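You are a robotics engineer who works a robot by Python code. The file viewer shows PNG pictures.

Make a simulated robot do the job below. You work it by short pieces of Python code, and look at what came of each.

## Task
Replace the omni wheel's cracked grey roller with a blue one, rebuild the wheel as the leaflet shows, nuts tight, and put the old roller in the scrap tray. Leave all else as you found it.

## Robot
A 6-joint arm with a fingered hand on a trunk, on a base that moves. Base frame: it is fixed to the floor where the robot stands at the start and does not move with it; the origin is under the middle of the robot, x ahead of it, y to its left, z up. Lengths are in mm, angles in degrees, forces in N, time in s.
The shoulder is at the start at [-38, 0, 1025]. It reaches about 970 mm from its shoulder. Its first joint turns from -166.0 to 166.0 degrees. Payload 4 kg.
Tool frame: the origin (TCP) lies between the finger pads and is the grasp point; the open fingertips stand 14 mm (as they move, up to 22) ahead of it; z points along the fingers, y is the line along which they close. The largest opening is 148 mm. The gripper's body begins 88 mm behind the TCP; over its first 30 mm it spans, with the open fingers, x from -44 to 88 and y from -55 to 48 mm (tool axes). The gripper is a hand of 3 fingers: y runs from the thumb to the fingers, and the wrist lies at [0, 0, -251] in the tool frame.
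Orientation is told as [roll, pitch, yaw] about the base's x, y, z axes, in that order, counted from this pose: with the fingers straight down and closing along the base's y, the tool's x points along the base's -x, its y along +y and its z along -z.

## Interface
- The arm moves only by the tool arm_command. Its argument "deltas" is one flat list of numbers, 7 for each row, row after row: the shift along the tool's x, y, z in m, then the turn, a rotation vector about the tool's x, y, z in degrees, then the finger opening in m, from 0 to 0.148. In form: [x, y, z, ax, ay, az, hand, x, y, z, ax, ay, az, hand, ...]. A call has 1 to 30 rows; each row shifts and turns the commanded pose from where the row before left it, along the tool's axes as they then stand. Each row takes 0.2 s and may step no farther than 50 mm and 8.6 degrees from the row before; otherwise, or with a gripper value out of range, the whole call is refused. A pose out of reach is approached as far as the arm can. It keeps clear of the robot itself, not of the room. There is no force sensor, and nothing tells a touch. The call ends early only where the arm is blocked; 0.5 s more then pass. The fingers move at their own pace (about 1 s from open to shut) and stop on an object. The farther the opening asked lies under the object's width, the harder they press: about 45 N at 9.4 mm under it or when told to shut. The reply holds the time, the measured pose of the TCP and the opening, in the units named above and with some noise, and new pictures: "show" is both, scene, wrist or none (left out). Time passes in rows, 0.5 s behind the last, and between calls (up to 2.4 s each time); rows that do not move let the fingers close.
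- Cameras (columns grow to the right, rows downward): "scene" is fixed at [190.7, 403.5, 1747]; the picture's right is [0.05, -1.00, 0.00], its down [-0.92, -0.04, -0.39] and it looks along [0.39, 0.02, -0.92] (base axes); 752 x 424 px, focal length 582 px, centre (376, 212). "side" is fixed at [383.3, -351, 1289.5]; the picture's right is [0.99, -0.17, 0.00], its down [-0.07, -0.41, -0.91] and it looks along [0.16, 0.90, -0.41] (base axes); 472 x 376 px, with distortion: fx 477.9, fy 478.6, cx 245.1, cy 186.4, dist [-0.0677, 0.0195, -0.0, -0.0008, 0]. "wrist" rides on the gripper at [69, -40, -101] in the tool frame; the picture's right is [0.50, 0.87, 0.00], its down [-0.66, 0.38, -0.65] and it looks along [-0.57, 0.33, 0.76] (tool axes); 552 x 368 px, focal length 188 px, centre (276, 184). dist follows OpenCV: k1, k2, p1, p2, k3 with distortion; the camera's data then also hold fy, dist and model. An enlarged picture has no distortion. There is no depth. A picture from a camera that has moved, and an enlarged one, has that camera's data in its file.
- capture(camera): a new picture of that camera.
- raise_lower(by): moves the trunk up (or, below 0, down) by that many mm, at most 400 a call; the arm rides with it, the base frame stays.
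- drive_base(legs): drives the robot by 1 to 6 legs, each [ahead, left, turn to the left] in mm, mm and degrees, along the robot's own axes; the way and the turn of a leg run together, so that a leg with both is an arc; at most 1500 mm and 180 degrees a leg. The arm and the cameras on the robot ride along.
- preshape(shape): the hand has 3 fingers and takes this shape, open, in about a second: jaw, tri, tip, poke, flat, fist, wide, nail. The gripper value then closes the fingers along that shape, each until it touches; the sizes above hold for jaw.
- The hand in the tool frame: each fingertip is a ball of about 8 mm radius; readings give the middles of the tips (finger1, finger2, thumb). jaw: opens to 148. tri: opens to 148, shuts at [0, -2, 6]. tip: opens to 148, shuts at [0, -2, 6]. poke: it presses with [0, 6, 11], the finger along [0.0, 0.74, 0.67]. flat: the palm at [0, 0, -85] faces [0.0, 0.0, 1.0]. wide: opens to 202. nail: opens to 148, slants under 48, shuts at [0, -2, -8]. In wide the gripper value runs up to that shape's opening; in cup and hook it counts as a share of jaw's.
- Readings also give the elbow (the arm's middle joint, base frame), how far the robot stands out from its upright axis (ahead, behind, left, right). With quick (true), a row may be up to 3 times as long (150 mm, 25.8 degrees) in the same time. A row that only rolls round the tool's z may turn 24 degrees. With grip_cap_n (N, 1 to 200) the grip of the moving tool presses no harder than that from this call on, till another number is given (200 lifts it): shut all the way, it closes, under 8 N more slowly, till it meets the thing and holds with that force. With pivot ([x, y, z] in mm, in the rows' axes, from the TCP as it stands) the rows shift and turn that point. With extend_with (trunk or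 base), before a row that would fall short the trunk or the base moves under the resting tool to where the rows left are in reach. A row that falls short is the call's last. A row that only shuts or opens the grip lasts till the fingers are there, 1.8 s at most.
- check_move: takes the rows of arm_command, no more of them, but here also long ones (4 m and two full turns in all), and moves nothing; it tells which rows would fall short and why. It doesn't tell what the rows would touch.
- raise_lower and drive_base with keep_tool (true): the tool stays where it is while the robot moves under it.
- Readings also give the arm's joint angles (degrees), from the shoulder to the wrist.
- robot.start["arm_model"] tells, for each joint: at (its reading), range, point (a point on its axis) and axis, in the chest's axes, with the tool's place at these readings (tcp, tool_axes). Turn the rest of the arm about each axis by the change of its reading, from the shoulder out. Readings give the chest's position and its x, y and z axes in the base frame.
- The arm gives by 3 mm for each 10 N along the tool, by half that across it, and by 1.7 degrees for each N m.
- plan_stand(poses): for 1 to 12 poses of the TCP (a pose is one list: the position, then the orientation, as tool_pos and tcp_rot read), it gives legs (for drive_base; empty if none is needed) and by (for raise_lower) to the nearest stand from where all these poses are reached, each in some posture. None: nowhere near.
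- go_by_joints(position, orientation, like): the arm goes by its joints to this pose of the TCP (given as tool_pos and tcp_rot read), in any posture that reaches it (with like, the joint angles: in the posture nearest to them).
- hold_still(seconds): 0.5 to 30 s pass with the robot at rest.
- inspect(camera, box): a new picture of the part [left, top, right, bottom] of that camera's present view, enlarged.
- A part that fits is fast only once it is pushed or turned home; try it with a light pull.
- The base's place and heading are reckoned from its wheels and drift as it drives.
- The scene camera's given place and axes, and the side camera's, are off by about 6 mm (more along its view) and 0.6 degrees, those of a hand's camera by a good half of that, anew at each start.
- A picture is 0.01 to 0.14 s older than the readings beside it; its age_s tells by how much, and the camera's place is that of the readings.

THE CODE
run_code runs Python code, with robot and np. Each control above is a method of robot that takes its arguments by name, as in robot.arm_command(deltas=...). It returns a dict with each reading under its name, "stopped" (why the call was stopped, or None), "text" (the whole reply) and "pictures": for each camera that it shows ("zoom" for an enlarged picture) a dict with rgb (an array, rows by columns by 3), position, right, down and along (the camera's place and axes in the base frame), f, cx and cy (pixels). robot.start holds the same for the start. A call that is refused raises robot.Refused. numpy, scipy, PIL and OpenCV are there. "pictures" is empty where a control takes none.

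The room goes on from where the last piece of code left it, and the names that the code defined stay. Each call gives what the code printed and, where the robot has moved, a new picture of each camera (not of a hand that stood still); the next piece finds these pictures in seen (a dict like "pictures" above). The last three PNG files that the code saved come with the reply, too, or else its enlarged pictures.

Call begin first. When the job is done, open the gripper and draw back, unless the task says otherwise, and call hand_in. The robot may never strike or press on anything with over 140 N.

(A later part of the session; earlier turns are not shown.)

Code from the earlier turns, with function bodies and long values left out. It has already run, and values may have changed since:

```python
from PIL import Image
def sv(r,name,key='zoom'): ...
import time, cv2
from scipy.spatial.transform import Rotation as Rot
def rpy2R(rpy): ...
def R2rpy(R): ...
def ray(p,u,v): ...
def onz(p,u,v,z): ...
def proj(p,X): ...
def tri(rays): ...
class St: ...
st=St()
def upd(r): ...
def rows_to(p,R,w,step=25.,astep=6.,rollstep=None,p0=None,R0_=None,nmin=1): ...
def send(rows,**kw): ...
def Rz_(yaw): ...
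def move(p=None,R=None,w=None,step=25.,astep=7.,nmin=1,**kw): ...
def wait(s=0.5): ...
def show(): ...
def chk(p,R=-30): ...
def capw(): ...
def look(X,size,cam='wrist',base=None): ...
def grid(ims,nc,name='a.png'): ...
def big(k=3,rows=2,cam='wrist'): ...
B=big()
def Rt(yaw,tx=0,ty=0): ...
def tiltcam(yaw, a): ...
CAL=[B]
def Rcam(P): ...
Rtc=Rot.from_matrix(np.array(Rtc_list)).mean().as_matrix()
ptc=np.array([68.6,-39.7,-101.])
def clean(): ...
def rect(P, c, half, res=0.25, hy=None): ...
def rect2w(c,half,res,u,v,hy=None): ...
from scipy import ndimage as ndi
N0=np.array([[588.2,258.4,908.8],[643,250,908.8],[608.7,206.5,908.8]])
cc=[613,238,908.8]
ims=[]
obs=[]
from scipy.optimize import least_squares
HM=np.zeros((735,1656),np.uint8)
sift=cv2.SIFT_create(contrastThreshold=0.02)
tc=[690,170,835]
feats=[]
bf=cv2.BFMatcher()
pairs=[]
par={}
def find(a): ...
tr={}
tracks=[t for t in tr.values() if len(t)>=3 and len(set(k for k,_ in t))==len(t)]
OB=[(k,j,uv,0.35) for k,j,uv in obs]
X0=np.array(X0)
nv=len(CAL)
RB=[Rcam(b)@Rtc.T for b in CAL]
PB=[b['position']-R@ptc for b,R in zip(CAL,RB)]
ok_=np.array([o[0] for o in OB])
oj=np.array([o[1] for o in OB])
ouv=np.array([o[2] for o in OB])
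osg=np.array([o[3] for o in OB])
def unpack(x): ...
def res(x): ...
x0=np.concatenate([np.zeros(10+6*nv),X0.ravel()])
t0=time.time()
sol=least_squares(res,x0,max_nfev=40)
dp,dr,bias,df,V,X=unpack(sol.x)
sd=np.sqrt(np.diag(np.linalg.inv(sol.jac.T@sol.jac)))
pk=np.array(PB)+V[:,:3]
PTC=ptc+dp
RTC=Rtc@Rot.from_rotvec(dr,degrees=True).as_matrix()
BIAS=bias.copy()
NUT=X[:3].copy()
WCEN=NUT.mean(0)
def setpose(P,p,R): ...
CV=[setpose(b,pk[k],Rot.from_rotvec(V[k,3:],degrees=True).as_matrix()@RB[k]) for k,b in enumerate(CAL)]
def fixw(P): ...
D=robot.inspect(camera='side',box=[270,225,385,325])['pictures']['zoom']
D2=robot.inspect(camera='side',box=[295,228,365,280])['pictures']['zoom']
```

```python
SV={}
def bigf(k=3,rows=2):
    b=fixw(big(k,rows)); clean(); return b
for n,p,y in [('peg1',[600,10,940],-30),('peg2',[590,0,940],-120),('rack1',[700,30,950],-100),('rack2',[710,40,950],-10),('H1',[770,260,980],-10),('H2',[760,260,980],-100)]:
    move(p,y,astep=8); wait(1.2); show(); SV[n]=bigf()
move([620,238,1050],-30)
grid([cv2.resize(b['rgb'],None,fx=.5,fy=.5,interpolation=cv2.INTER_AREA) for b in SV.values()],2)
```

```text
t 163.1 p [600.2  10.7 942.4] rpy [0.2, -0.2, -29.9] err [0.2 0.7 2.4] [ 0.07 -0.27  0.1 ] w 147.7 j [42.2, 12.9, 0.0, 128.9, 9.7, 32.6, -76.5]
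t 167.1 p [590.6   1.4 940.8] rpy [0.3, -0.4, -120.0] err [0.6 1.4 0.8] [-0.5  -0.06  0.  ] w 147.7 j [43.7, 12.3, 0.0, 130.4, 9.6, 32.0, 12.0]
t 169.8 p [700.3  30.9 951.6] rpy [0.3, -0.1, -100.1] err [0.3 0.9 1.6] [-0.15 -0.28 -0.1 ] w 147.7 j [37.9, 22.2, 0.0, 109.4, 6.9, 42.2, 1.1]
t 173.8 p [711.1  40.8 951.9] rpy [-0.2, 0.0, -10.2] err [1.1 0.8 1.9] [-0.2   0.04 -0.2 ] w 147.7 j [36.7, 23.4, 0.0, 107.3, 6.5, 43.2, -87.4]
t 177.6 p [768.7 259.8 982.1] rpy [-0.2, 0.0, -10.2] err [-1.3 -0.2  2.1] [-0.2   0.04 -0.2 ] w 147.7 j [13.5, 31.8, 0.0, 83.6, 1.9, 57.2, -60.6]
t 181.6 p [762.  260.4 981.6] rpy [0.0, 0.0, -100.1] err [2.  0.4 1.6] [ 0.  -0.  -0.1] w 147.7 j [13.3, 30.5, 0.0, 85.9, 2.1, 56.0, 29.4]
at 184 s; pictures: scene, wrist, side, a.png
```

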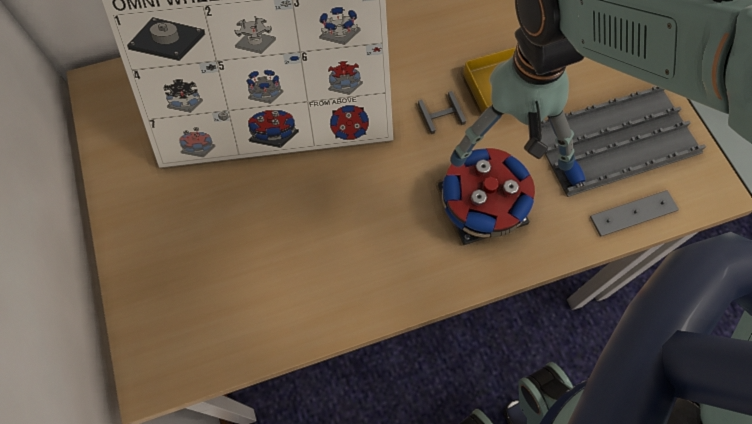

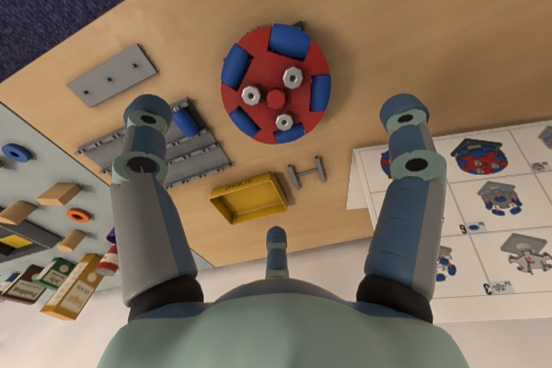

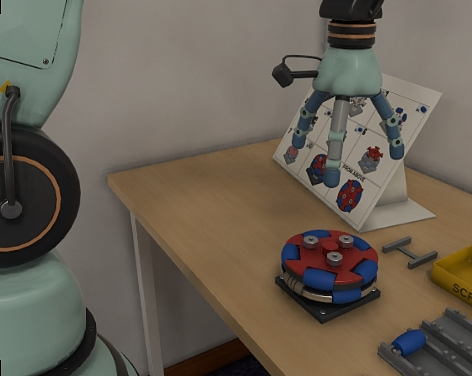

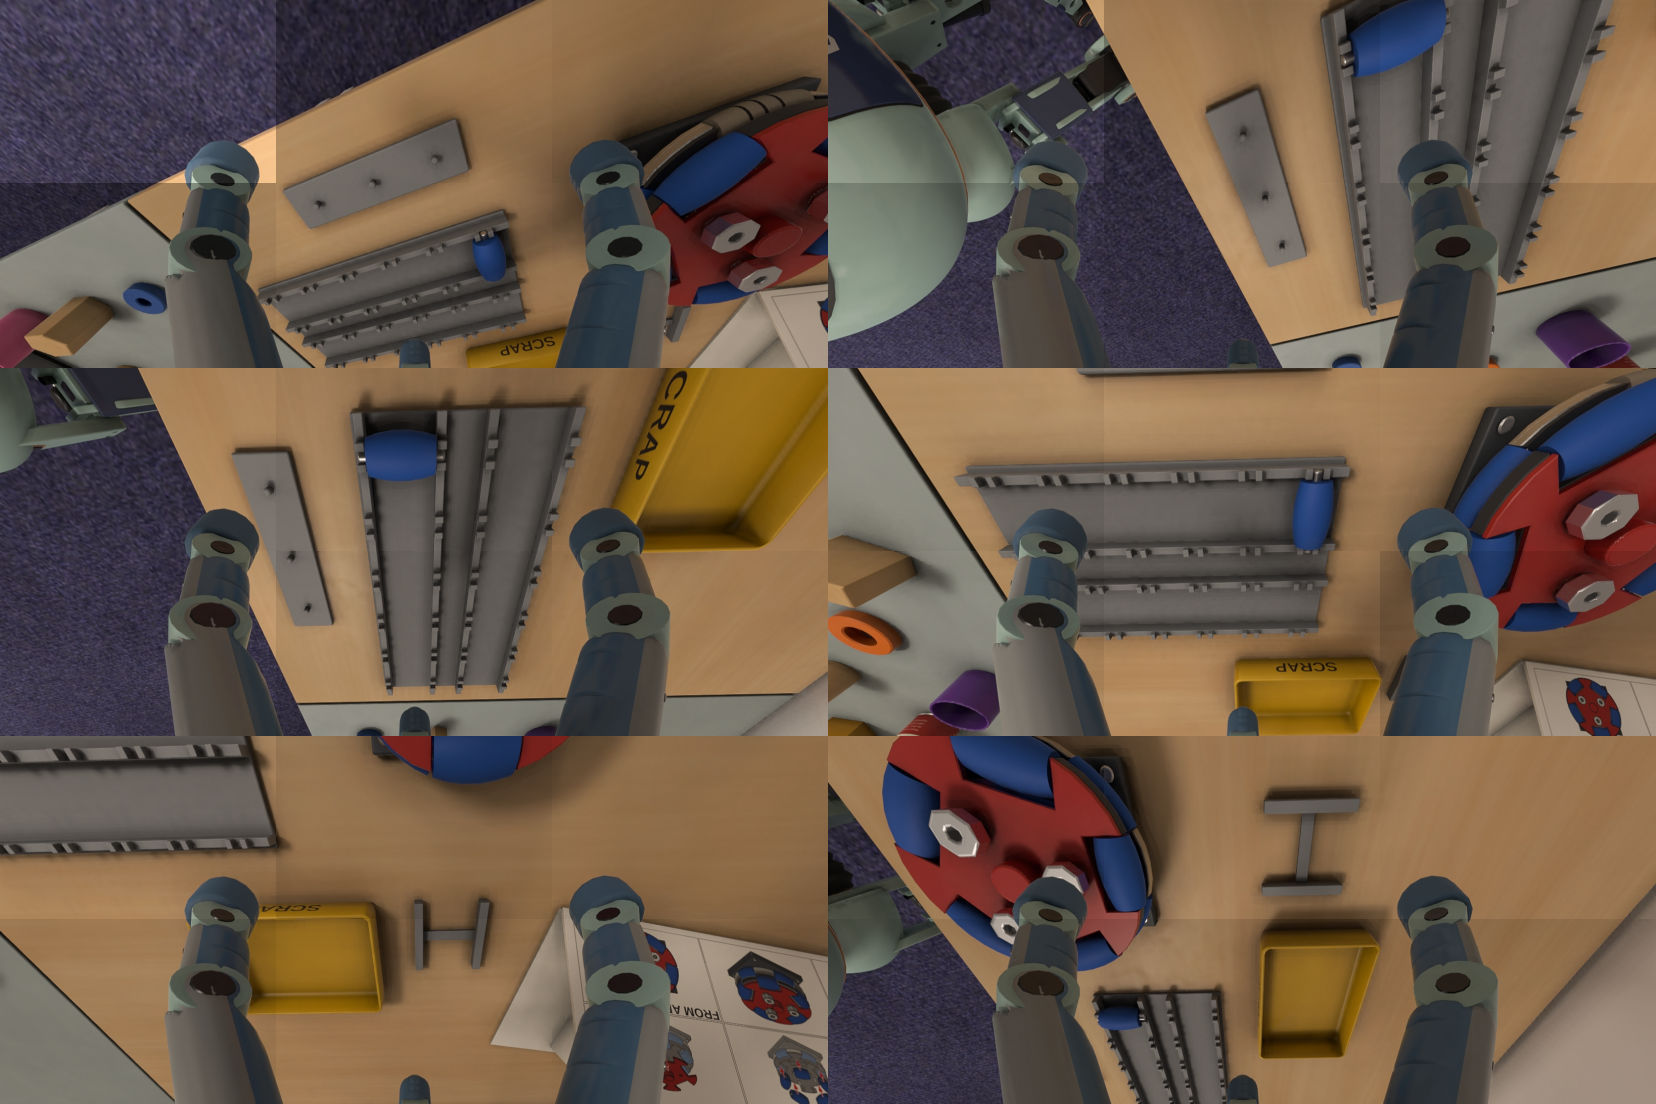

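```python
def getfeats(b,tc=[690,120,835],half=230,hy=350,mask=HM):
    im=rect(b,tc,half,0.5,hy=hy); m=rect(dict(b,rgb=255-mask[:b['rgb'].shape[0]]),tc,half,0.5,hy=hy)
    m=cv2.erode((m>250).astype(np.uint8),np.ones((9,9)))
    kp,de=sift.detectAndCompute(cv2.cvtColor(im,cv2.COLOR_RGB2GRAY),m)
    X=np.array([rect2w(tc,half,.5,*k.pt,hy=hy) for k in kp]); ok=((X-b['position'])@b['along']>30)&(np.array([k.size for k in kp])<9)&(X[:,0]*.936+X[:,1]*.351>495)&(np.linalg.norm(X-b['position'],axis=1)<420)
    return proj(b,X[ok]),de[ok],X[ok]
VW=CV+list(SV.values()); feats=[getfeats(b) for b in VW]
pairs=[]
for i in range(len(VW)):
    for j in range(i+1,len(VW)):
        for m,n in bf.knnMatch(feats[i][1],feats[j][1],k=2):
            if m.distance<0.8*n.distance:
                X,e=tri([ray(VW[i],*feats[i][0][m.queryIdx]),ray(VW[j],*feats[j][0][m.trainIdx])])
                if e[0]<1.0 and 805<X[2]<930 and np.linalg.norm(feats[i][2][m.queryIdx]-feats[j][2][m.trainIdx])<40: pairs.append(((i,m.queryIdx),(j,m.trainIdx)))
par={}
for a,b in pairs: par[find(a)]=find(b)
tr={}
for a in list(par): tr.setdefault(find(a),[]).append(a)
tracks=[t for t in tr.values() if len(t)>=3 and len(set(k for k,_ in t))==len(t)]
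OB=[(k,j,uv,0.3) for k,j,uv in obs]; X0=list(NUT)
for t in tracks:
    X,e=tri([ray(VW[k],*feats[k][0][i]) for k,i in t])
    if max(e)<2 and 805<X[2]<930:
        for k,i in t: OB.append((k,len(X0),feats[k][0][i],0.6))
        X0.append(X)
X0=np.array(X0); nv=len(VW); print(len(X0),len(OB),np.bincount([o[0] for o in OB]))
ok_=np.array([o[0] for o in OB]); oj=np.array([o[1] for o in OB]); ouv=np.array([o[2] for o in OB]); osg=np.array([o[3] for o in OB])
RB2=np.array(RB+[b['hR'] for b in SV.values()]); TP=np.array([b['tp'] for b in VW])
raw=[]
P0=np.array([0.3*PB[k]+0.4*CAL[k]['tp']+0.3*(CAL[k]['cp']+BIAS) for k in range(15)]+[0.6*b['tp']+0.4*(b['infos'][0][4]-b['hR']@ptc) for b in SV.values()])
def res2(x):
    dp,dr=x[:3],x[3:6]; V=x[6:6+6*nv].reshape(nv,6); X=x[6+6*nv:].reshape(-1,3)
    Rk=Rot.from_rotvec(V[:,3:],degrees=True).as_matrix()@RB2; pk=P0+V[:,:3]
    Rc=Rk@Rtc@Rot.from_rotvec(dr,degrees=True).as_matrix(); pc=pk+Rk@(ptc+dp)
    q=np.einsum('nij,ni->nj',Rc[ok_],X[oj]-pc[ok_]); uv=q[:,:2]/q[:,2:]*B['f']+[B['cx'],B['cy']]
    e=((uv-ouv)/osg[:,None]).ravel(); e=np.sign(e)*np.sqrt(2*np.log1p(e**2/2))
    return np.concatenate([e,(V/[.4,.4,.4,.05,.05,.05]).ravel()])
x0=np.concatenate([dp,dr,np.zeros(6*nv),X0.ravel()])
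t0=time.time(); sol=least_squares(res2,x0,max_nfev=25); print(time.time()-t0,sol.cost)
sd=np.sqrt(np.diag(np.linalg.pinv(sol.jac.T@sol.jac))); x=sol.x; print(x[:6],sd[:6])
V2=x[6:6+6*nv].reshape(nv,6); MAP=x[6+6*nv:].reshape(-1,3); print(MAP[:3]); print(V2.std(0)); print(V2[15:])
```

```text
206 879 [31 42 49 77 66 59 41 95 34 91 25 67 33 29 55  9  7 27  7 14 21]
21.40384078025818 473.6964263496086
[ 2.5  -2.92 -6.27  0.09  0.26  0.25] [0.16 0.14 0.44 0.03 0.03 0.04]
[[591.88 257.42 905.05]
 [646.73 248.83 905.03]
 [611.72 205.67 905.03]]
[0.35 0.46 0.32 0.03 0.03 0.03]
[[ 0.2   0.17  0.4   0.02 -0.02 -0.03]
 [ 0.01 -0.36  0.22 -0.   -0.04 -0.03]
 [ 0.39  0.66  0.19  0.02 -0.01  0.  ]
 [-0.08 -0.85 -0.21 -0.02  0.   -0.  ]
 [ 0.38  0.02  0.03 -0.   -0.01  0.01]
 [-0.59 -0.16 -0.32  0.   -0.01  0.01]]
at 184 s; pictures: none, as the robot has not moved
```

```python
PTC=ptc+x[:3]; RTC=Rtc@Rot.from_rotvec(x[3:6],degrees=True).as_matrix(); NUT=MAP[:3].copy(); WCEN=NUT.mean(0)
VW=[setpose(b,P0[k]+V2[k,:3],Rot.from_rotvec(V2[k,3:],degrees=True).as_matrix()@RB2[k]) for k,b in enumerate(VW)]
for k,n in enumerate(SV): SV[n]=VW[15+k]
def rg(P,c,half,res=0.2,hy=None,step=10,marks=(),gain=1.0):
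    im=np.clip(rect(P,c,half,res,hy)*gain,0,255).astype(np.uint8).copy(); hy=half if hy is None else hy
    if step:
        for xx in np.arange(np.ceil((c[0]-half)/step)*step,c[0]+half,step):
            v=int(round((c[0]+half-xx)/res-.5)); cv2.line(im,(0,v),(8,v),(0,255,0),1); cv2.putText(im,'%d'%xx,(10,v+4),0,0.35,(0,255,0),1)
        for yy in np.arange(np.ceil((c[1]-hy)/step)*step,c[1]+hy,step):
            u=int(round((c[1]+hy-yy)/res-.5)); cv2.line(im,(u,0),(u,8),(0,255,0),1); cv2.putText(im,'%d'%yy,(u-10,20),0,0.35,(0,255,0),1)
    for m in marks:
        m3=np.array(m[:3],float) if len(m)>2 else np.array([m[0],m[1],c[2]])
        o=np.array(P['position']); m3=o+(m3-o)*(c[2]-o[2])/(m3[2]-o[2])
        u=(c[1]+hy-m3[1])/res-.5; v=(c[0]+half-m3[0])/res-.5
        if len(m)>3: cv2.circle(im,(int(u*16),int(v*16)),int(m[3]/res*16*(c[2]-o[2])/(m[2]-o[2])),(0,255,0),1,cv2.LINE_AA,4)
        else: cv2.drawMarker(im,(int(round(u)),int(round(v))),(0,255,0),cv2.MARKER_CROSS,7,1)
    return im
grid([rg(b,[595,-15,825],50,0.2,75) for b in [SV['peg1'],SV['peg2'],SV['rack1'],VW[3]]],2,'a.png')
grid([rg(b,[675,80,840],50,0.2,50) for b in [SV['peg1'],SV['peg2'],SV['rack1'],SV['rack2'],VW[0],VW[7]]],3,'b.png')
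print(np.sort(MAP[:,2]).round(0))
```

```text
[817. 817. 819. 819. 819. 819. 820. 821. 821. 821. 822. 823. 823. 823. 824. 824. 824. 824. 824. 824. 824. 826. 826. 826. 827. 829. 829. 830. 831.
 832. 832. 832. 833. 833. 834. 834. 834. 834. 834. 834. 835. 835. 835. 835. 835. 835. 835. 835. 836. 836. 836. 836. 836. 837. 837. 837. 837. 837.
 837. 837. 837. 837. 837. 837. 837. 837. 837. 837. 838. 838. 838. 838. 838. 838. 838. 839. 839. 839. 839. 839. 840. 840. 840. 840. 840. 840. 840.
 840. 840. 841. 841. 841. 841. 841. 841. 841. 842. 842. 842. 842. 842. 842. 842. 842. 842. 843. 843. 843. 843. 843. 843. 843. 843. 843. 843. 843.
 843. 843. 843. 843. 844. 844. 844. 844. 844. 844. 844. 845. 845. 846. 852. 853. 853. 882. 883. 883. 886. 887. 887. 887. 887. 888. 888. 888. 888.
 888. 888. 888. 889. 889. 889. 889. 889. 889. 889. 889. 889. 889. 889. 889. 889. 890. 890. 890. 890. 890. 890. 890. 890. 890. 890. 892. 896. 896.
 897. 898. 903. 904. 904. 905. 905. 905. 905. 905. 905. 905. 905. 905. 905. 905. 905. 905. 905. 905. 905. 905. 905. 905. 906. 906. 906. 906. 906.
 906. 906. 926.]
at 184 s; pictures: a.png, b.png
```

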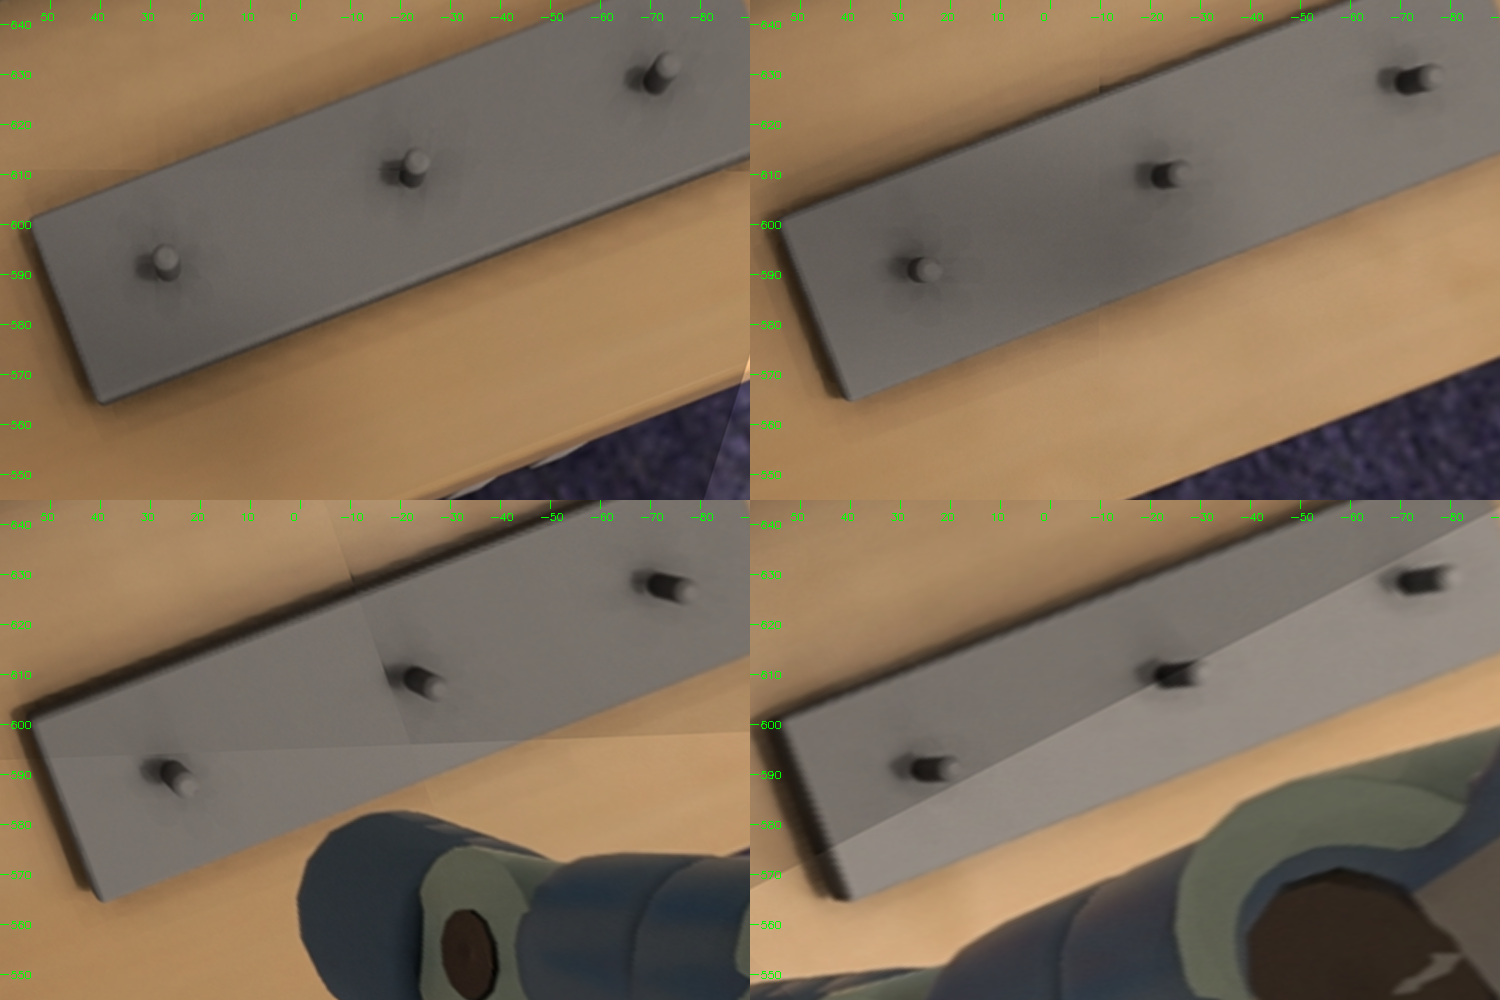

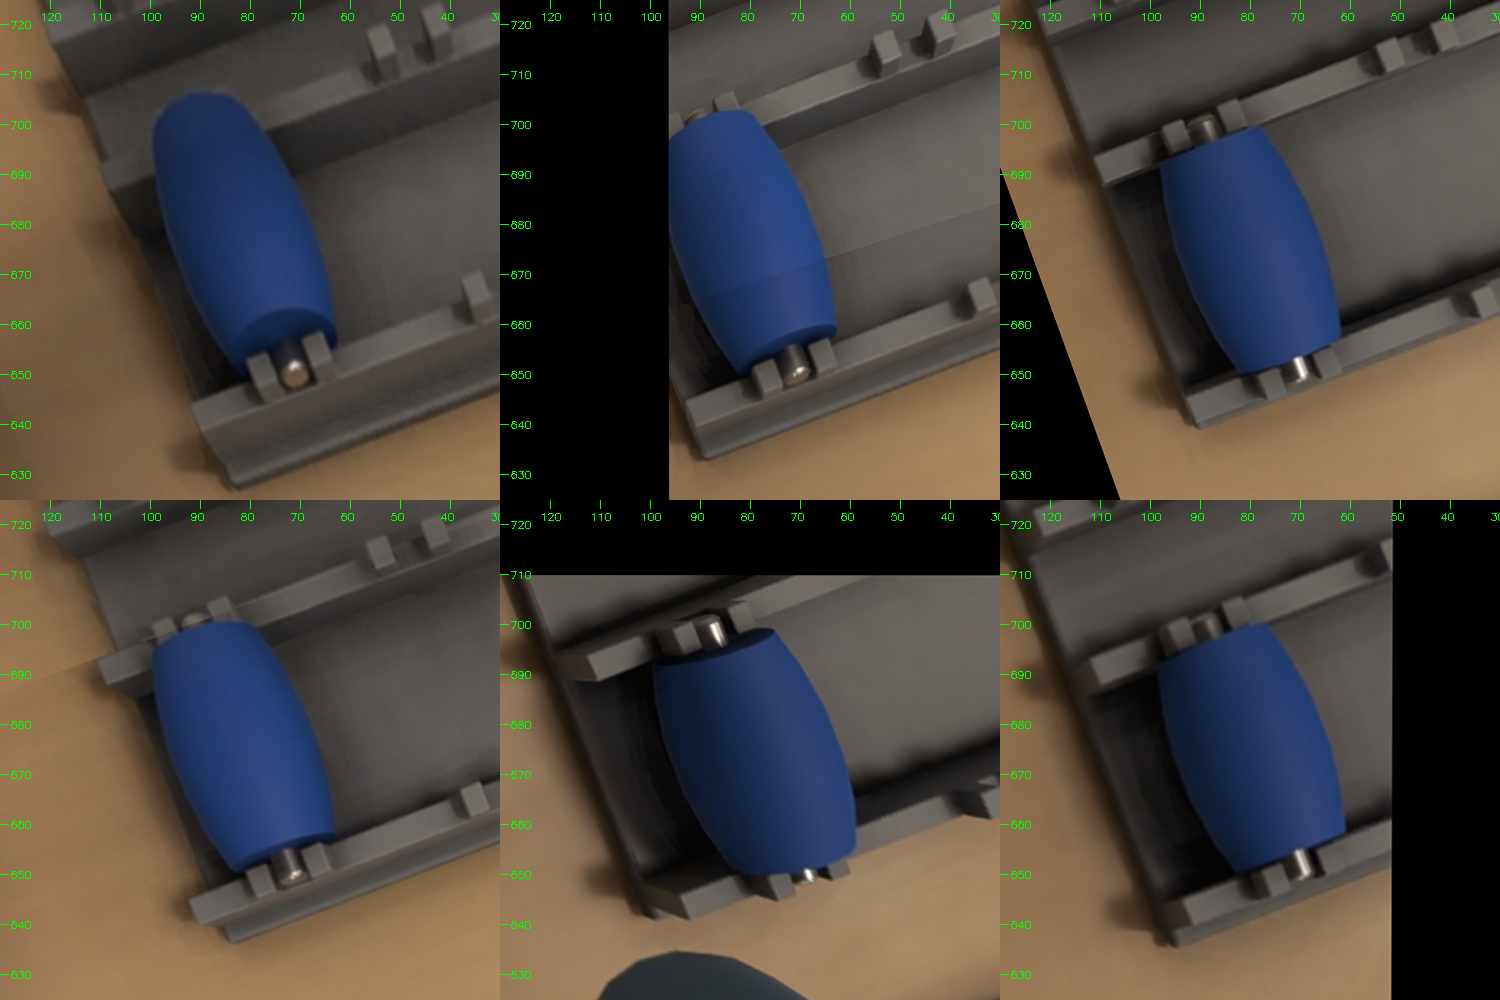

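```python
def trirect(views,c,half,res,uvs,hy=None):
    rs=[]
    for b,uv in zip(views,uvs):
        if uv is None: continue
        X=rect2w(c,half,res,*uv,hy=hy); o=np.array(b['position']); d=X-o; rs.append((o,d/np.linalg.norm(d)))
    X,e=tri(rs); return X,np.array(e)
vs=[SV['peg1'],SV['peg2'],SV['rack1'],VW[3]]; PEG=[]
for uvs in [[(166,258),(179,270),(186,286),(201,268)],[(417,162),(429,174),(436,188),(451,173)],[(669,65),(682,77),(686,91),(700,78)],[(101,404),(100,400),(103,400),(100,399)]]:
    X,e=trirect(vs,[595,-15,825],50,.2,uvs,75); print(X,e); PEG.append(X)
PEG=np.array(PEG[:3])
vs=[SV['peg1'],SV['peg2'],SV['rack1'],SV['rack2']]
for uvs in [[(262,367),(262,373),(267,385),(259,377)],[(316,347),(321,352),(327,362),(315,355)],[(380,41),(385,47),(390,57),(379,50)],[(435,21),(439,27),(444,36),(434,31)],[(474,285),(479,292),(484,301),(472,296)],[(192,405),(186,402),(186,400),(190,404)],[None,(226,102),(228,111),(219,107)]]:
    print(trirect(vs,[675,80,840],50,.2,uvs))
cw=[WCEN[0],WCEN[1],889]
mk=[(*cw,70),(*cw[:2],903,11)]+[(*n,11) for n in NUT]
grid([rg(VW[k],cw,78,0.22,marks=mk) for k in (14,4)],2,'a.png')
grid([rg(b,[785,312,835],55,0.25) for b in [SV['H1'],SV['H2'],VW[2]]],3,'b.png')
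```

```text
[590.75  26.04 832.97] [0.17 0.22 0.41 0.26]
[609.38 -22.43 832.78] [0.19 0.33 0.31 0.16]
[628.07 -71.14 832.61] [0.09 0.12 0.12 0.13]
[564.71  39.57 824.48] [0.54 0.26 0.4  0.36]
(array([648.96,  76.98, 843.76]), array([0.71, 0.68, 0.66, 0.26]))
(array([653.13,  65.72, 844.06]), array([0.28, 0.36, 0.47, 0.41]))
(array([712.99,  53.2 , 844.09]), array([0.21, 0.32, 0.36, 0.36]))
(array([717.07,  42.49, 843.79]), array([0.2 , 0.38, 0.28, 0.14]))
(array([664.93,  34.82, 844.23]), array([0.25, 0.29, 0.27, 0.24]))
(array([644.66,  92.48, 838.48]), array([0.42, 0.37, 0.12, 0.48]))
(array([702.16,  84.71, 844.12]), array([0.04, 0.07, 0.04]))
at 184 s; pictures: a.png, b.png
```

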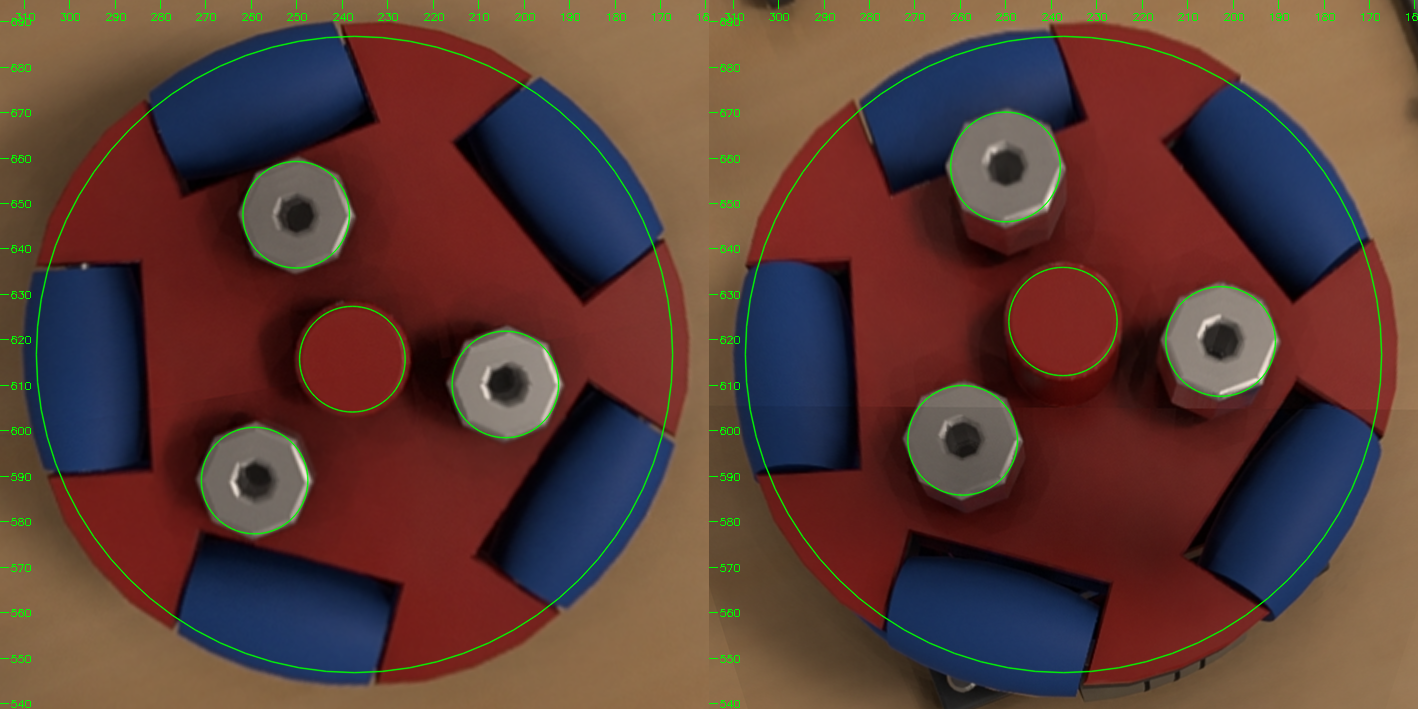

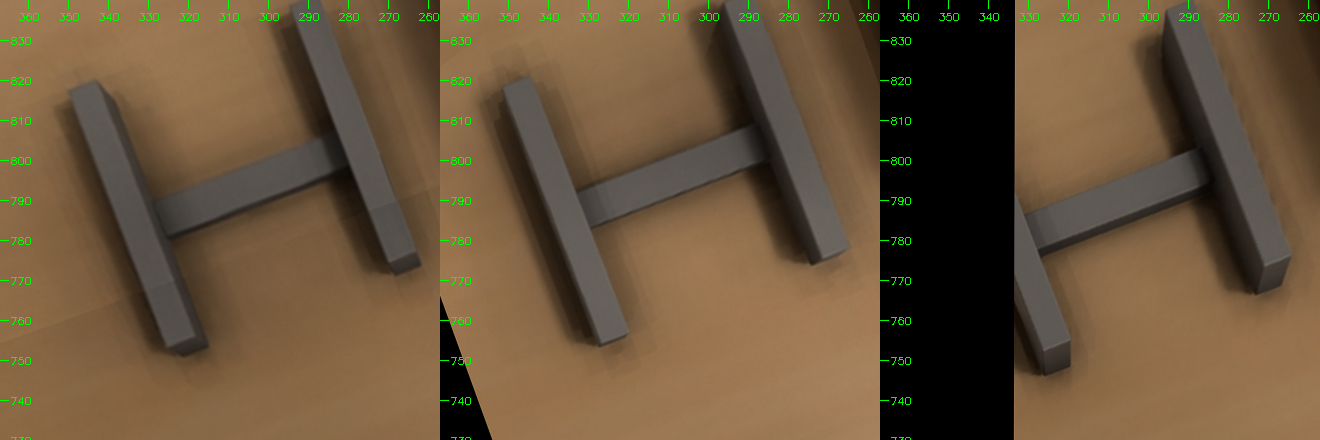

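```python
move([620,238,1100],-30); wait(1)
def zo(cam,box):
    Z=dict(robot.inspect(camera=cam,box=box)['pictures']['zoom']); Z['cam']=cam; return Z
D1=zo('side',[270,225,385,325]); D2=zo('side',[370,300,472,376]); D3=zo('side',[372,215,472,295])
Image.fromarray(cv2.resize(D1['rgb'],None,fx=2,fy=2,interpolation=cv2.INTER_CUBIC)).save('a.png')
grid([D2,D3],2,'b.png')
grid([rg(VW[k],[570,220,834],55,0.22,hy=75) for k in (10,)]+[rg(SV['peg1'],[570,220,834],55,0.22,hy=75)],2,'c.png'); clean()
```

```text
at 186 s; pictures: scene, wrist, side, a.png, b.png, c.png
```

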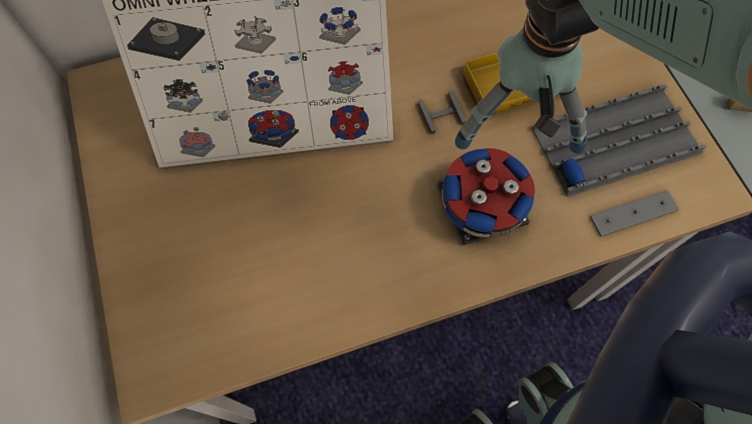

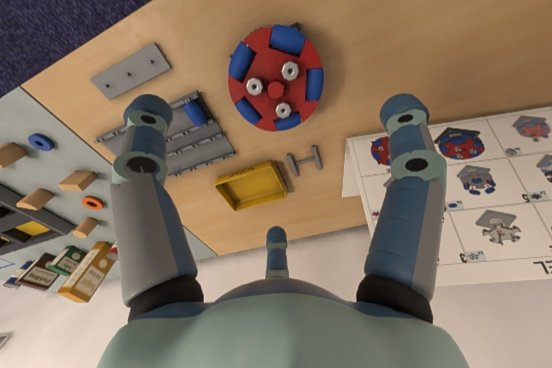

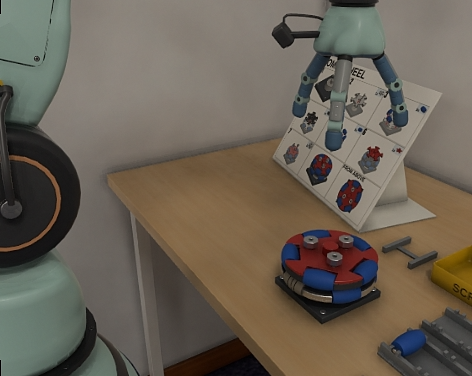

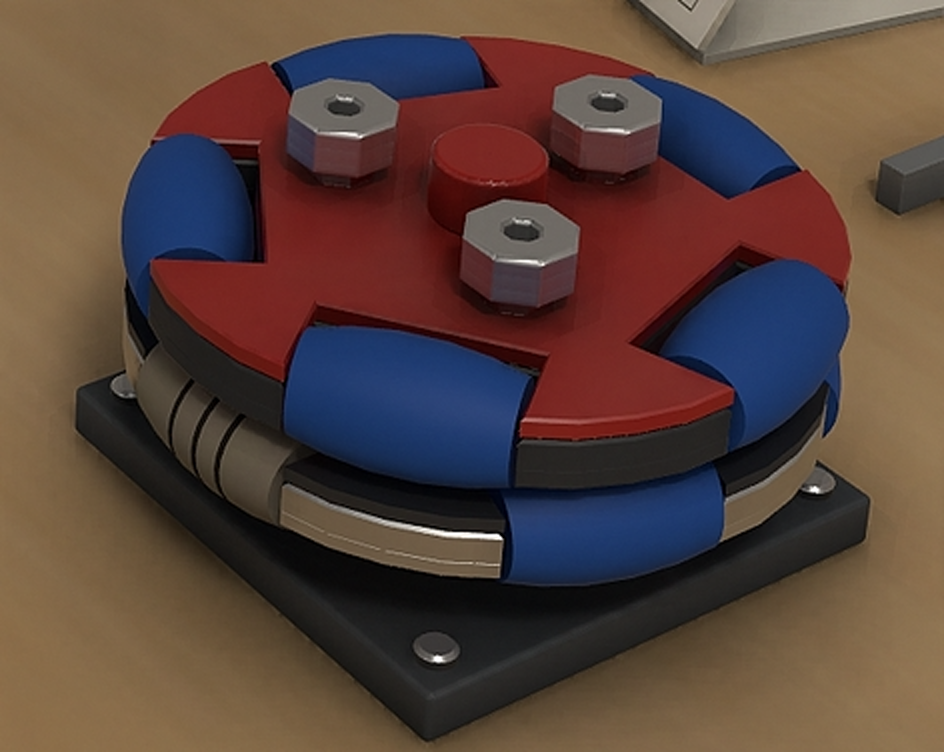

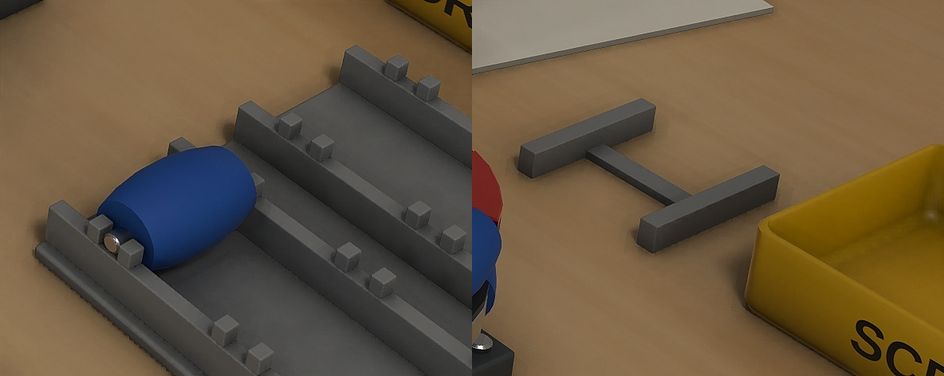

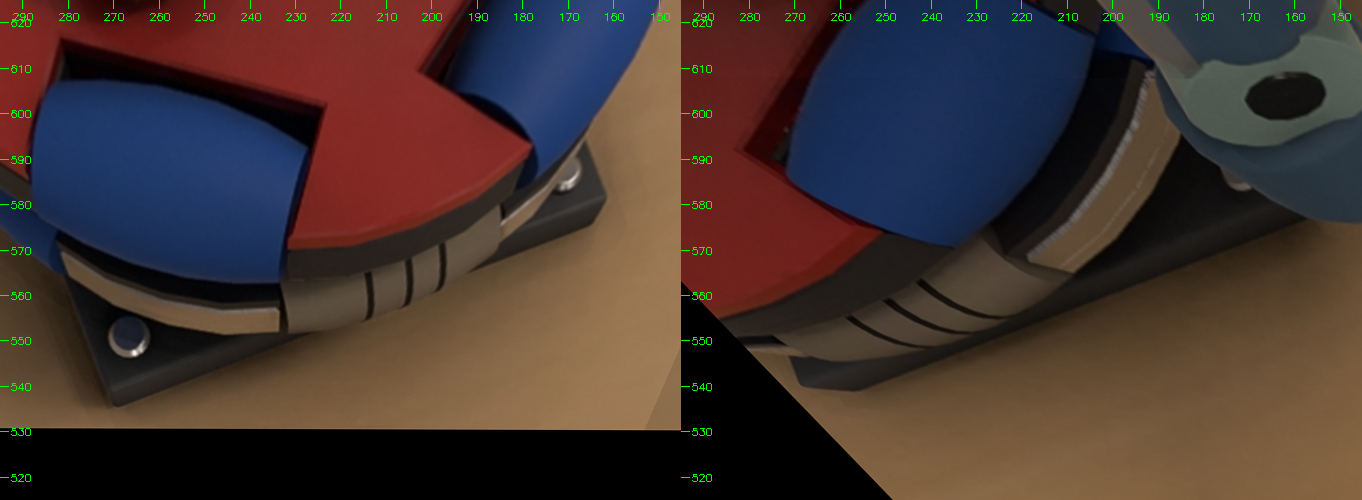

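```python
t0_=[(139,262),(151,470),(201,533),(403,585),(474,557),(588,381),(585,303),(454,142),(378,122),(184,195)]
t1_=[(141,261),(151,469),(200,531),(402,584),(475,553),(588,381),(585,303),(454,142),(378,119),(181,193)]
PC=np.array([trirect([VW[14],VW[4]],cw,78,.22,[a,b])[0] for a,b in zip(t0_,t1_)]); print(PC)
PC=np.array([rect2w(cw,78,.22,*a) for a in t0_])
mid=(PC[0::2]+PC[1::2])/2-WCEN; print('pocket dirs',np.degrees(np.arctan2(mid[:,1],mid[:,0])),np.linalg.norm(mid[:,:2],axis=1),np.linalg.norm(PC[0::2]-PC[1::2],axis=1),PC.mean(0))
vs=[SV['H1'],SV['H2'],VW[2]]
HC=np.array([trirect(vs,[785,312,835],55,.25,u)[0] for u in [[(167,349),(159,345),(162,349)],[(196,336),(188,334),(190,336)],[(387,262),(379,259),(381,263)],[(417,251),(409,247),(410,251)]]]); print(HC)
POST=np.array([[648.96,76.98,843.9],[653.13,65.72,843.9],[712.99,53.2,843.9],[717.07,42.49,843.9],[664.93,34.82,843.9]])
def calfix(obs):
    P=obs[0][0]
    def mk(Z,x):
        Rc=Rcam(Z)@Rot.from_rotvec(x[3:],degrees=True).as_matrix(); return dict(Z,position=Z['position']+x[:3],right=Rc[:,0],down=Rc[:,1],along=Rc[:,2])
    f=lambda x:np.concatenate([(proj(mk(Z,x),X)[0]-uv)/1.5 for Z,X,uv in obs]+[x/[10,10,10,1,1,1]])
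    s=least_squares(f,np.zeros(6),loss='soft_l1'); print(s.x,s.fun[:-6]*1.5); xx=s.x.copy()
    return lambda Z:mk(Z,xx)
h=lambda u,v:np.array([u+.5,v+.5])/2
o=[(D1,NUT[0],h(343,103)),(D1,NUT[1],h(606,102)),(D1,NUT[2],h(520,229)),(D1,PC[4],h(318,303)),(D1,PC[5],h(548,353)),(D1,PC[6],h(744,243)),(D1,PC[2],h(259,141))]
o+=[(D2,POST[i],np.array(uv)+.5) for i,uv in enumerate([(99,219),(130,245),(347,248),(383,274),(225,323)])]
o+=[(D3,HC[i],np.array(uv)+.5) for i,uv in enumerate([(48,146),(61,151),(167,219),(182,226)])]
fixside=calfix(o)
S2=zo('scene',[580,180,690,245]); S3=zo('scene',[400,80,560,240]); grid([S2,S3],1,'a.png')
DD=fixside(D1)
def oncyl(P,u,v,c,r):
    o,d=ray(P,u,v); a=d[:2]@d[:2]; b=2*d[:2]@(o[:2]-c[:2]); cc_=(o[:2]-c[:2])@(o[:2]-c[:2])-r*r
    t=(-b-np.sqrt(b*b-4*a*cc_))/(2*a); return o+t*d
for n,uv in [('red top',(523,420)),('red bot',(521,439)),('black bot',(517,487)),('black low top',(500,517)),('silver top',(501,533)),('silver bot',(501,578))]:
    print(n,oncyl(DD,*h(*uv),WCEN,73))
print('nut oct bottom',oncyl(DD,*h(518,307),NUT[2],11),'knob top',oncyl(DD,*h(488,184),WCEN,12),'roller top/bottom',ray(DD,*h(420,332)),)
for nm,uv in [('top',(415,333)),('bot',(400,474))]:
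    o_,d_=ray(DD,*h(*uv)); a=np.radians(237); ax=np.array([-np.sin(a),np.cos(a),0]); n_=np.cross(ax,d_); n_/=np.linalg.norm(n_); n_*=np.sign(n_[2])
    c_=np.array([WCEN[0]+59.5*np.cos(a),WCEN[1]+59.5*np.sin(a),882]); print(nm,(o_-c_)@n_,n_)
clean()
```

```text
[[637.04 284.31 889.36]
 [591.34 281.88 889.43]
 [577.6  270.92 889.93]
 [566.09 226.66 889.43]
 [572.57 211.   890.86]
 [610.85 185.84 889.  ]
 [628.01 186.5  889.  ]
 [663.43 215.32 889.  ]
 [667.7  232.04 890.04]
 [651.7  274.9  889.73]]
pocket dirs [  93.27  165.75 -123.01  -51.51   20.48] [46.07 46.52 46.42 46.5  45.92] [45.84 45.89 46.13 45.66 45.6 ] [616.57 236.94 889.  ]
[[753.83 326.58 832.1 ]
 [756.83 319.3  832.43]
 [775.75 270.99 831.85]
 [778.73 263.47 831.79]]
[-12.81   0.03  -2.82  -0.14   0.83  -0.13] [  0.62   0.12   1.17  -0.44   0.96  -0.27  -1.28  -0.67  -0.71   0.79 -57.43  50.4   -2.17   0.39   1.    -0.64   1.71  -0.48  -0.34   1.17  -1.63
   0.87   0.17  -2.53  -1.4   -2.08   1.06   1.2   -0.1   -2.08   2.23   1.47]
red top [598.89 166.53 888.9 ]
red bot [598.89 166.53 884.56]
black bot [599.08 166.49 873.5 ]
black low top [596.57 167.16 866.33]
silver top [597.05 167.02 862.61]
silver bot [597.9  166.79 852.02]
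nut oct bottom [608.07 195.29 893.94] knob top [612.33 226.16 902.45] roller top/bottom (array([ 370.59, -350.97, 1286.68]), array([ 0.31,  0.77, -0.56]))
top 11.522617959656408 [0.31 0.48 0.82]
bot -15.358944479237849 [0.33 0.5  0.8 ]
at 186 s; pictures: a.png
```

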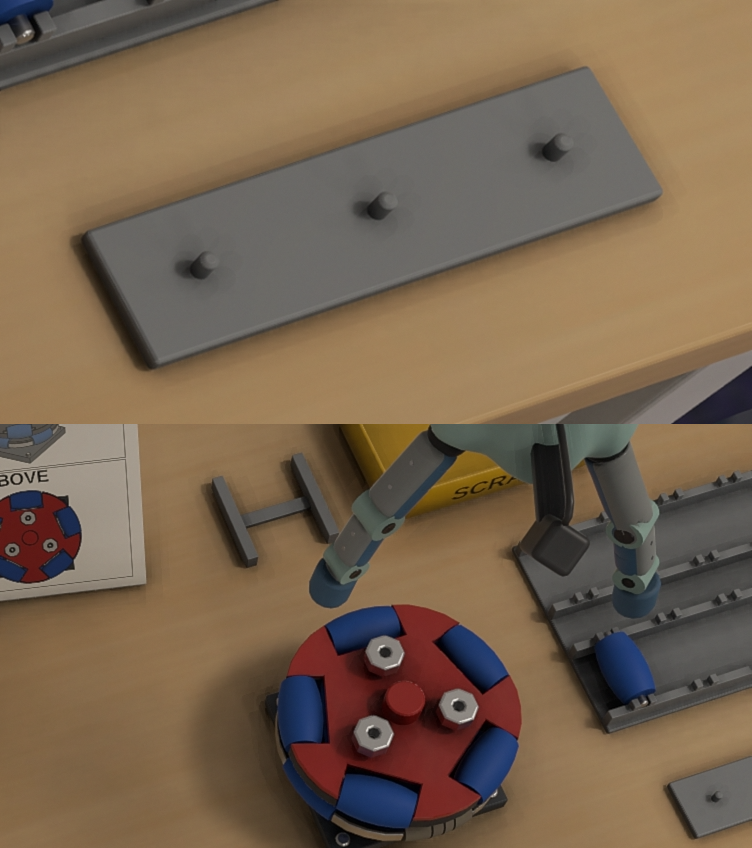

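```python
o=[q for i,q in enumerate(o) if i!=6]+[(D1,PC[2],h(259,141))][:0]
fixside=calfix(o)
so=[(S2,PEG[0],np.array([208,259])+.5),(S2,PEG[1],np.array([386,201])+.5),(S2,PEG[2],np.array([562,142])+.5),(S3,NUT[0],np.array([373,733-424])+.5),(S3,NUT[1],np.array([385,653-424])+.5),(S3,NUT[2],np.array([459,706-424])+.5),(S3,HC[0],np.array([245,561-424])+.5),(S3,HC[1],np.array([256,557-424])+.5),(S3,POST[4],np.array([695,685-424])+.5)]
fixscene=calfix(so)
def lookf(cam,X,size):
    fx=fixside if cam=='side' else fixscene
    P=fx(robot.capture(camera=cam)['pictures'][cam]); Z=look(X,size,cam,base=P); clean(); return fx(Z)
def lookw(X,size):
    P=fixw(capw()); Z=fixw(look(X,size,'wrist',base=P)); clean(); return Z
def ov(P,marks,scale=1,gain=1.):
    im=cv2.resize(np.clip(P['rgb']*gain,0,255).astype(np.uint8),None,fx=scale,fy=scale,interpolation=cv2.INTER_CUBIC)
    for m in marks:
        u,v=proj(P,np.array(m[:3],float))[0]*scale-.5
        if len(m)>3: cv2.circle(im,(int(u*16),int(v*16)),int(16*scale*m[3]*P['f']/((np.array(m[:3])-P['position'])@P['along'])),(0,255,0),1,cv2.LINE_AA,4)
        else: cv2.drawMarker(im,(int(round(u)),int(round(v))),(0,255,0),cv2.MARKER_CROSS,9,1)
    return im
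def tipsw(): return st.p+st.tips@st.R.T
move([WCEN[0],WCEN[1],945],7,w=22); wait(2); show(); print(st.tips)
Z=lookf('side',st.p+[0,0,-5],130); Image.fromarray(ov(Z,[(*t,8) for t in tipsw()]+[st.p],2,1.3)).save('a.png')
Z=lookw(st.p+[0,0,-20],130); Image.fromarray(ov(Z,[(*t,8) for t in tipsw()]+[st.p]+list(NUT),2)).save('b.png')
```

```text
[-12.34   0.05  -3.31  -0.11   0.82  -0.1 ] [  0.21   0.21   0.84  -0.43   0.58  -0.25  -1.69  -0.56  -1.05   0.83 -57.74  50.41   0.91  -0.56   1.65  -0.41  -0.2    1.12  -1.45   0.82   0.21
  -2.48  -1.54  -2.     0.93   1.26  -0.15  -2.09   2.19   1.46]
[ 3.46  3.87 -7.45  0.57  0.35  0.72] [ 0.34  1.16 -0.25 -0.28 -0.42 -0.12  0.19  0.17 -1.   -0.52 -0.89  0.12  0.82 -0.05  0.51  0.23  1.58 -2.54]
t 189.6 p [618.2 237.4 945.6] rpy [-0.3, -0.1, 6.9] err [1.42 0.09 0.6 ] [-0.29 -0.14 -0.1 ] w 22.5 j [9.0, 16.6, 0.0, 118.2, 1.6, 37.6, -73.4]
[[ 15.9   9.8   5.8]
 [-16.1   8.6   5.2]
 [  0.1 -18.3   5.7]]
at 190 s; pictures: scene, wrist, side, a.png, b.png
```

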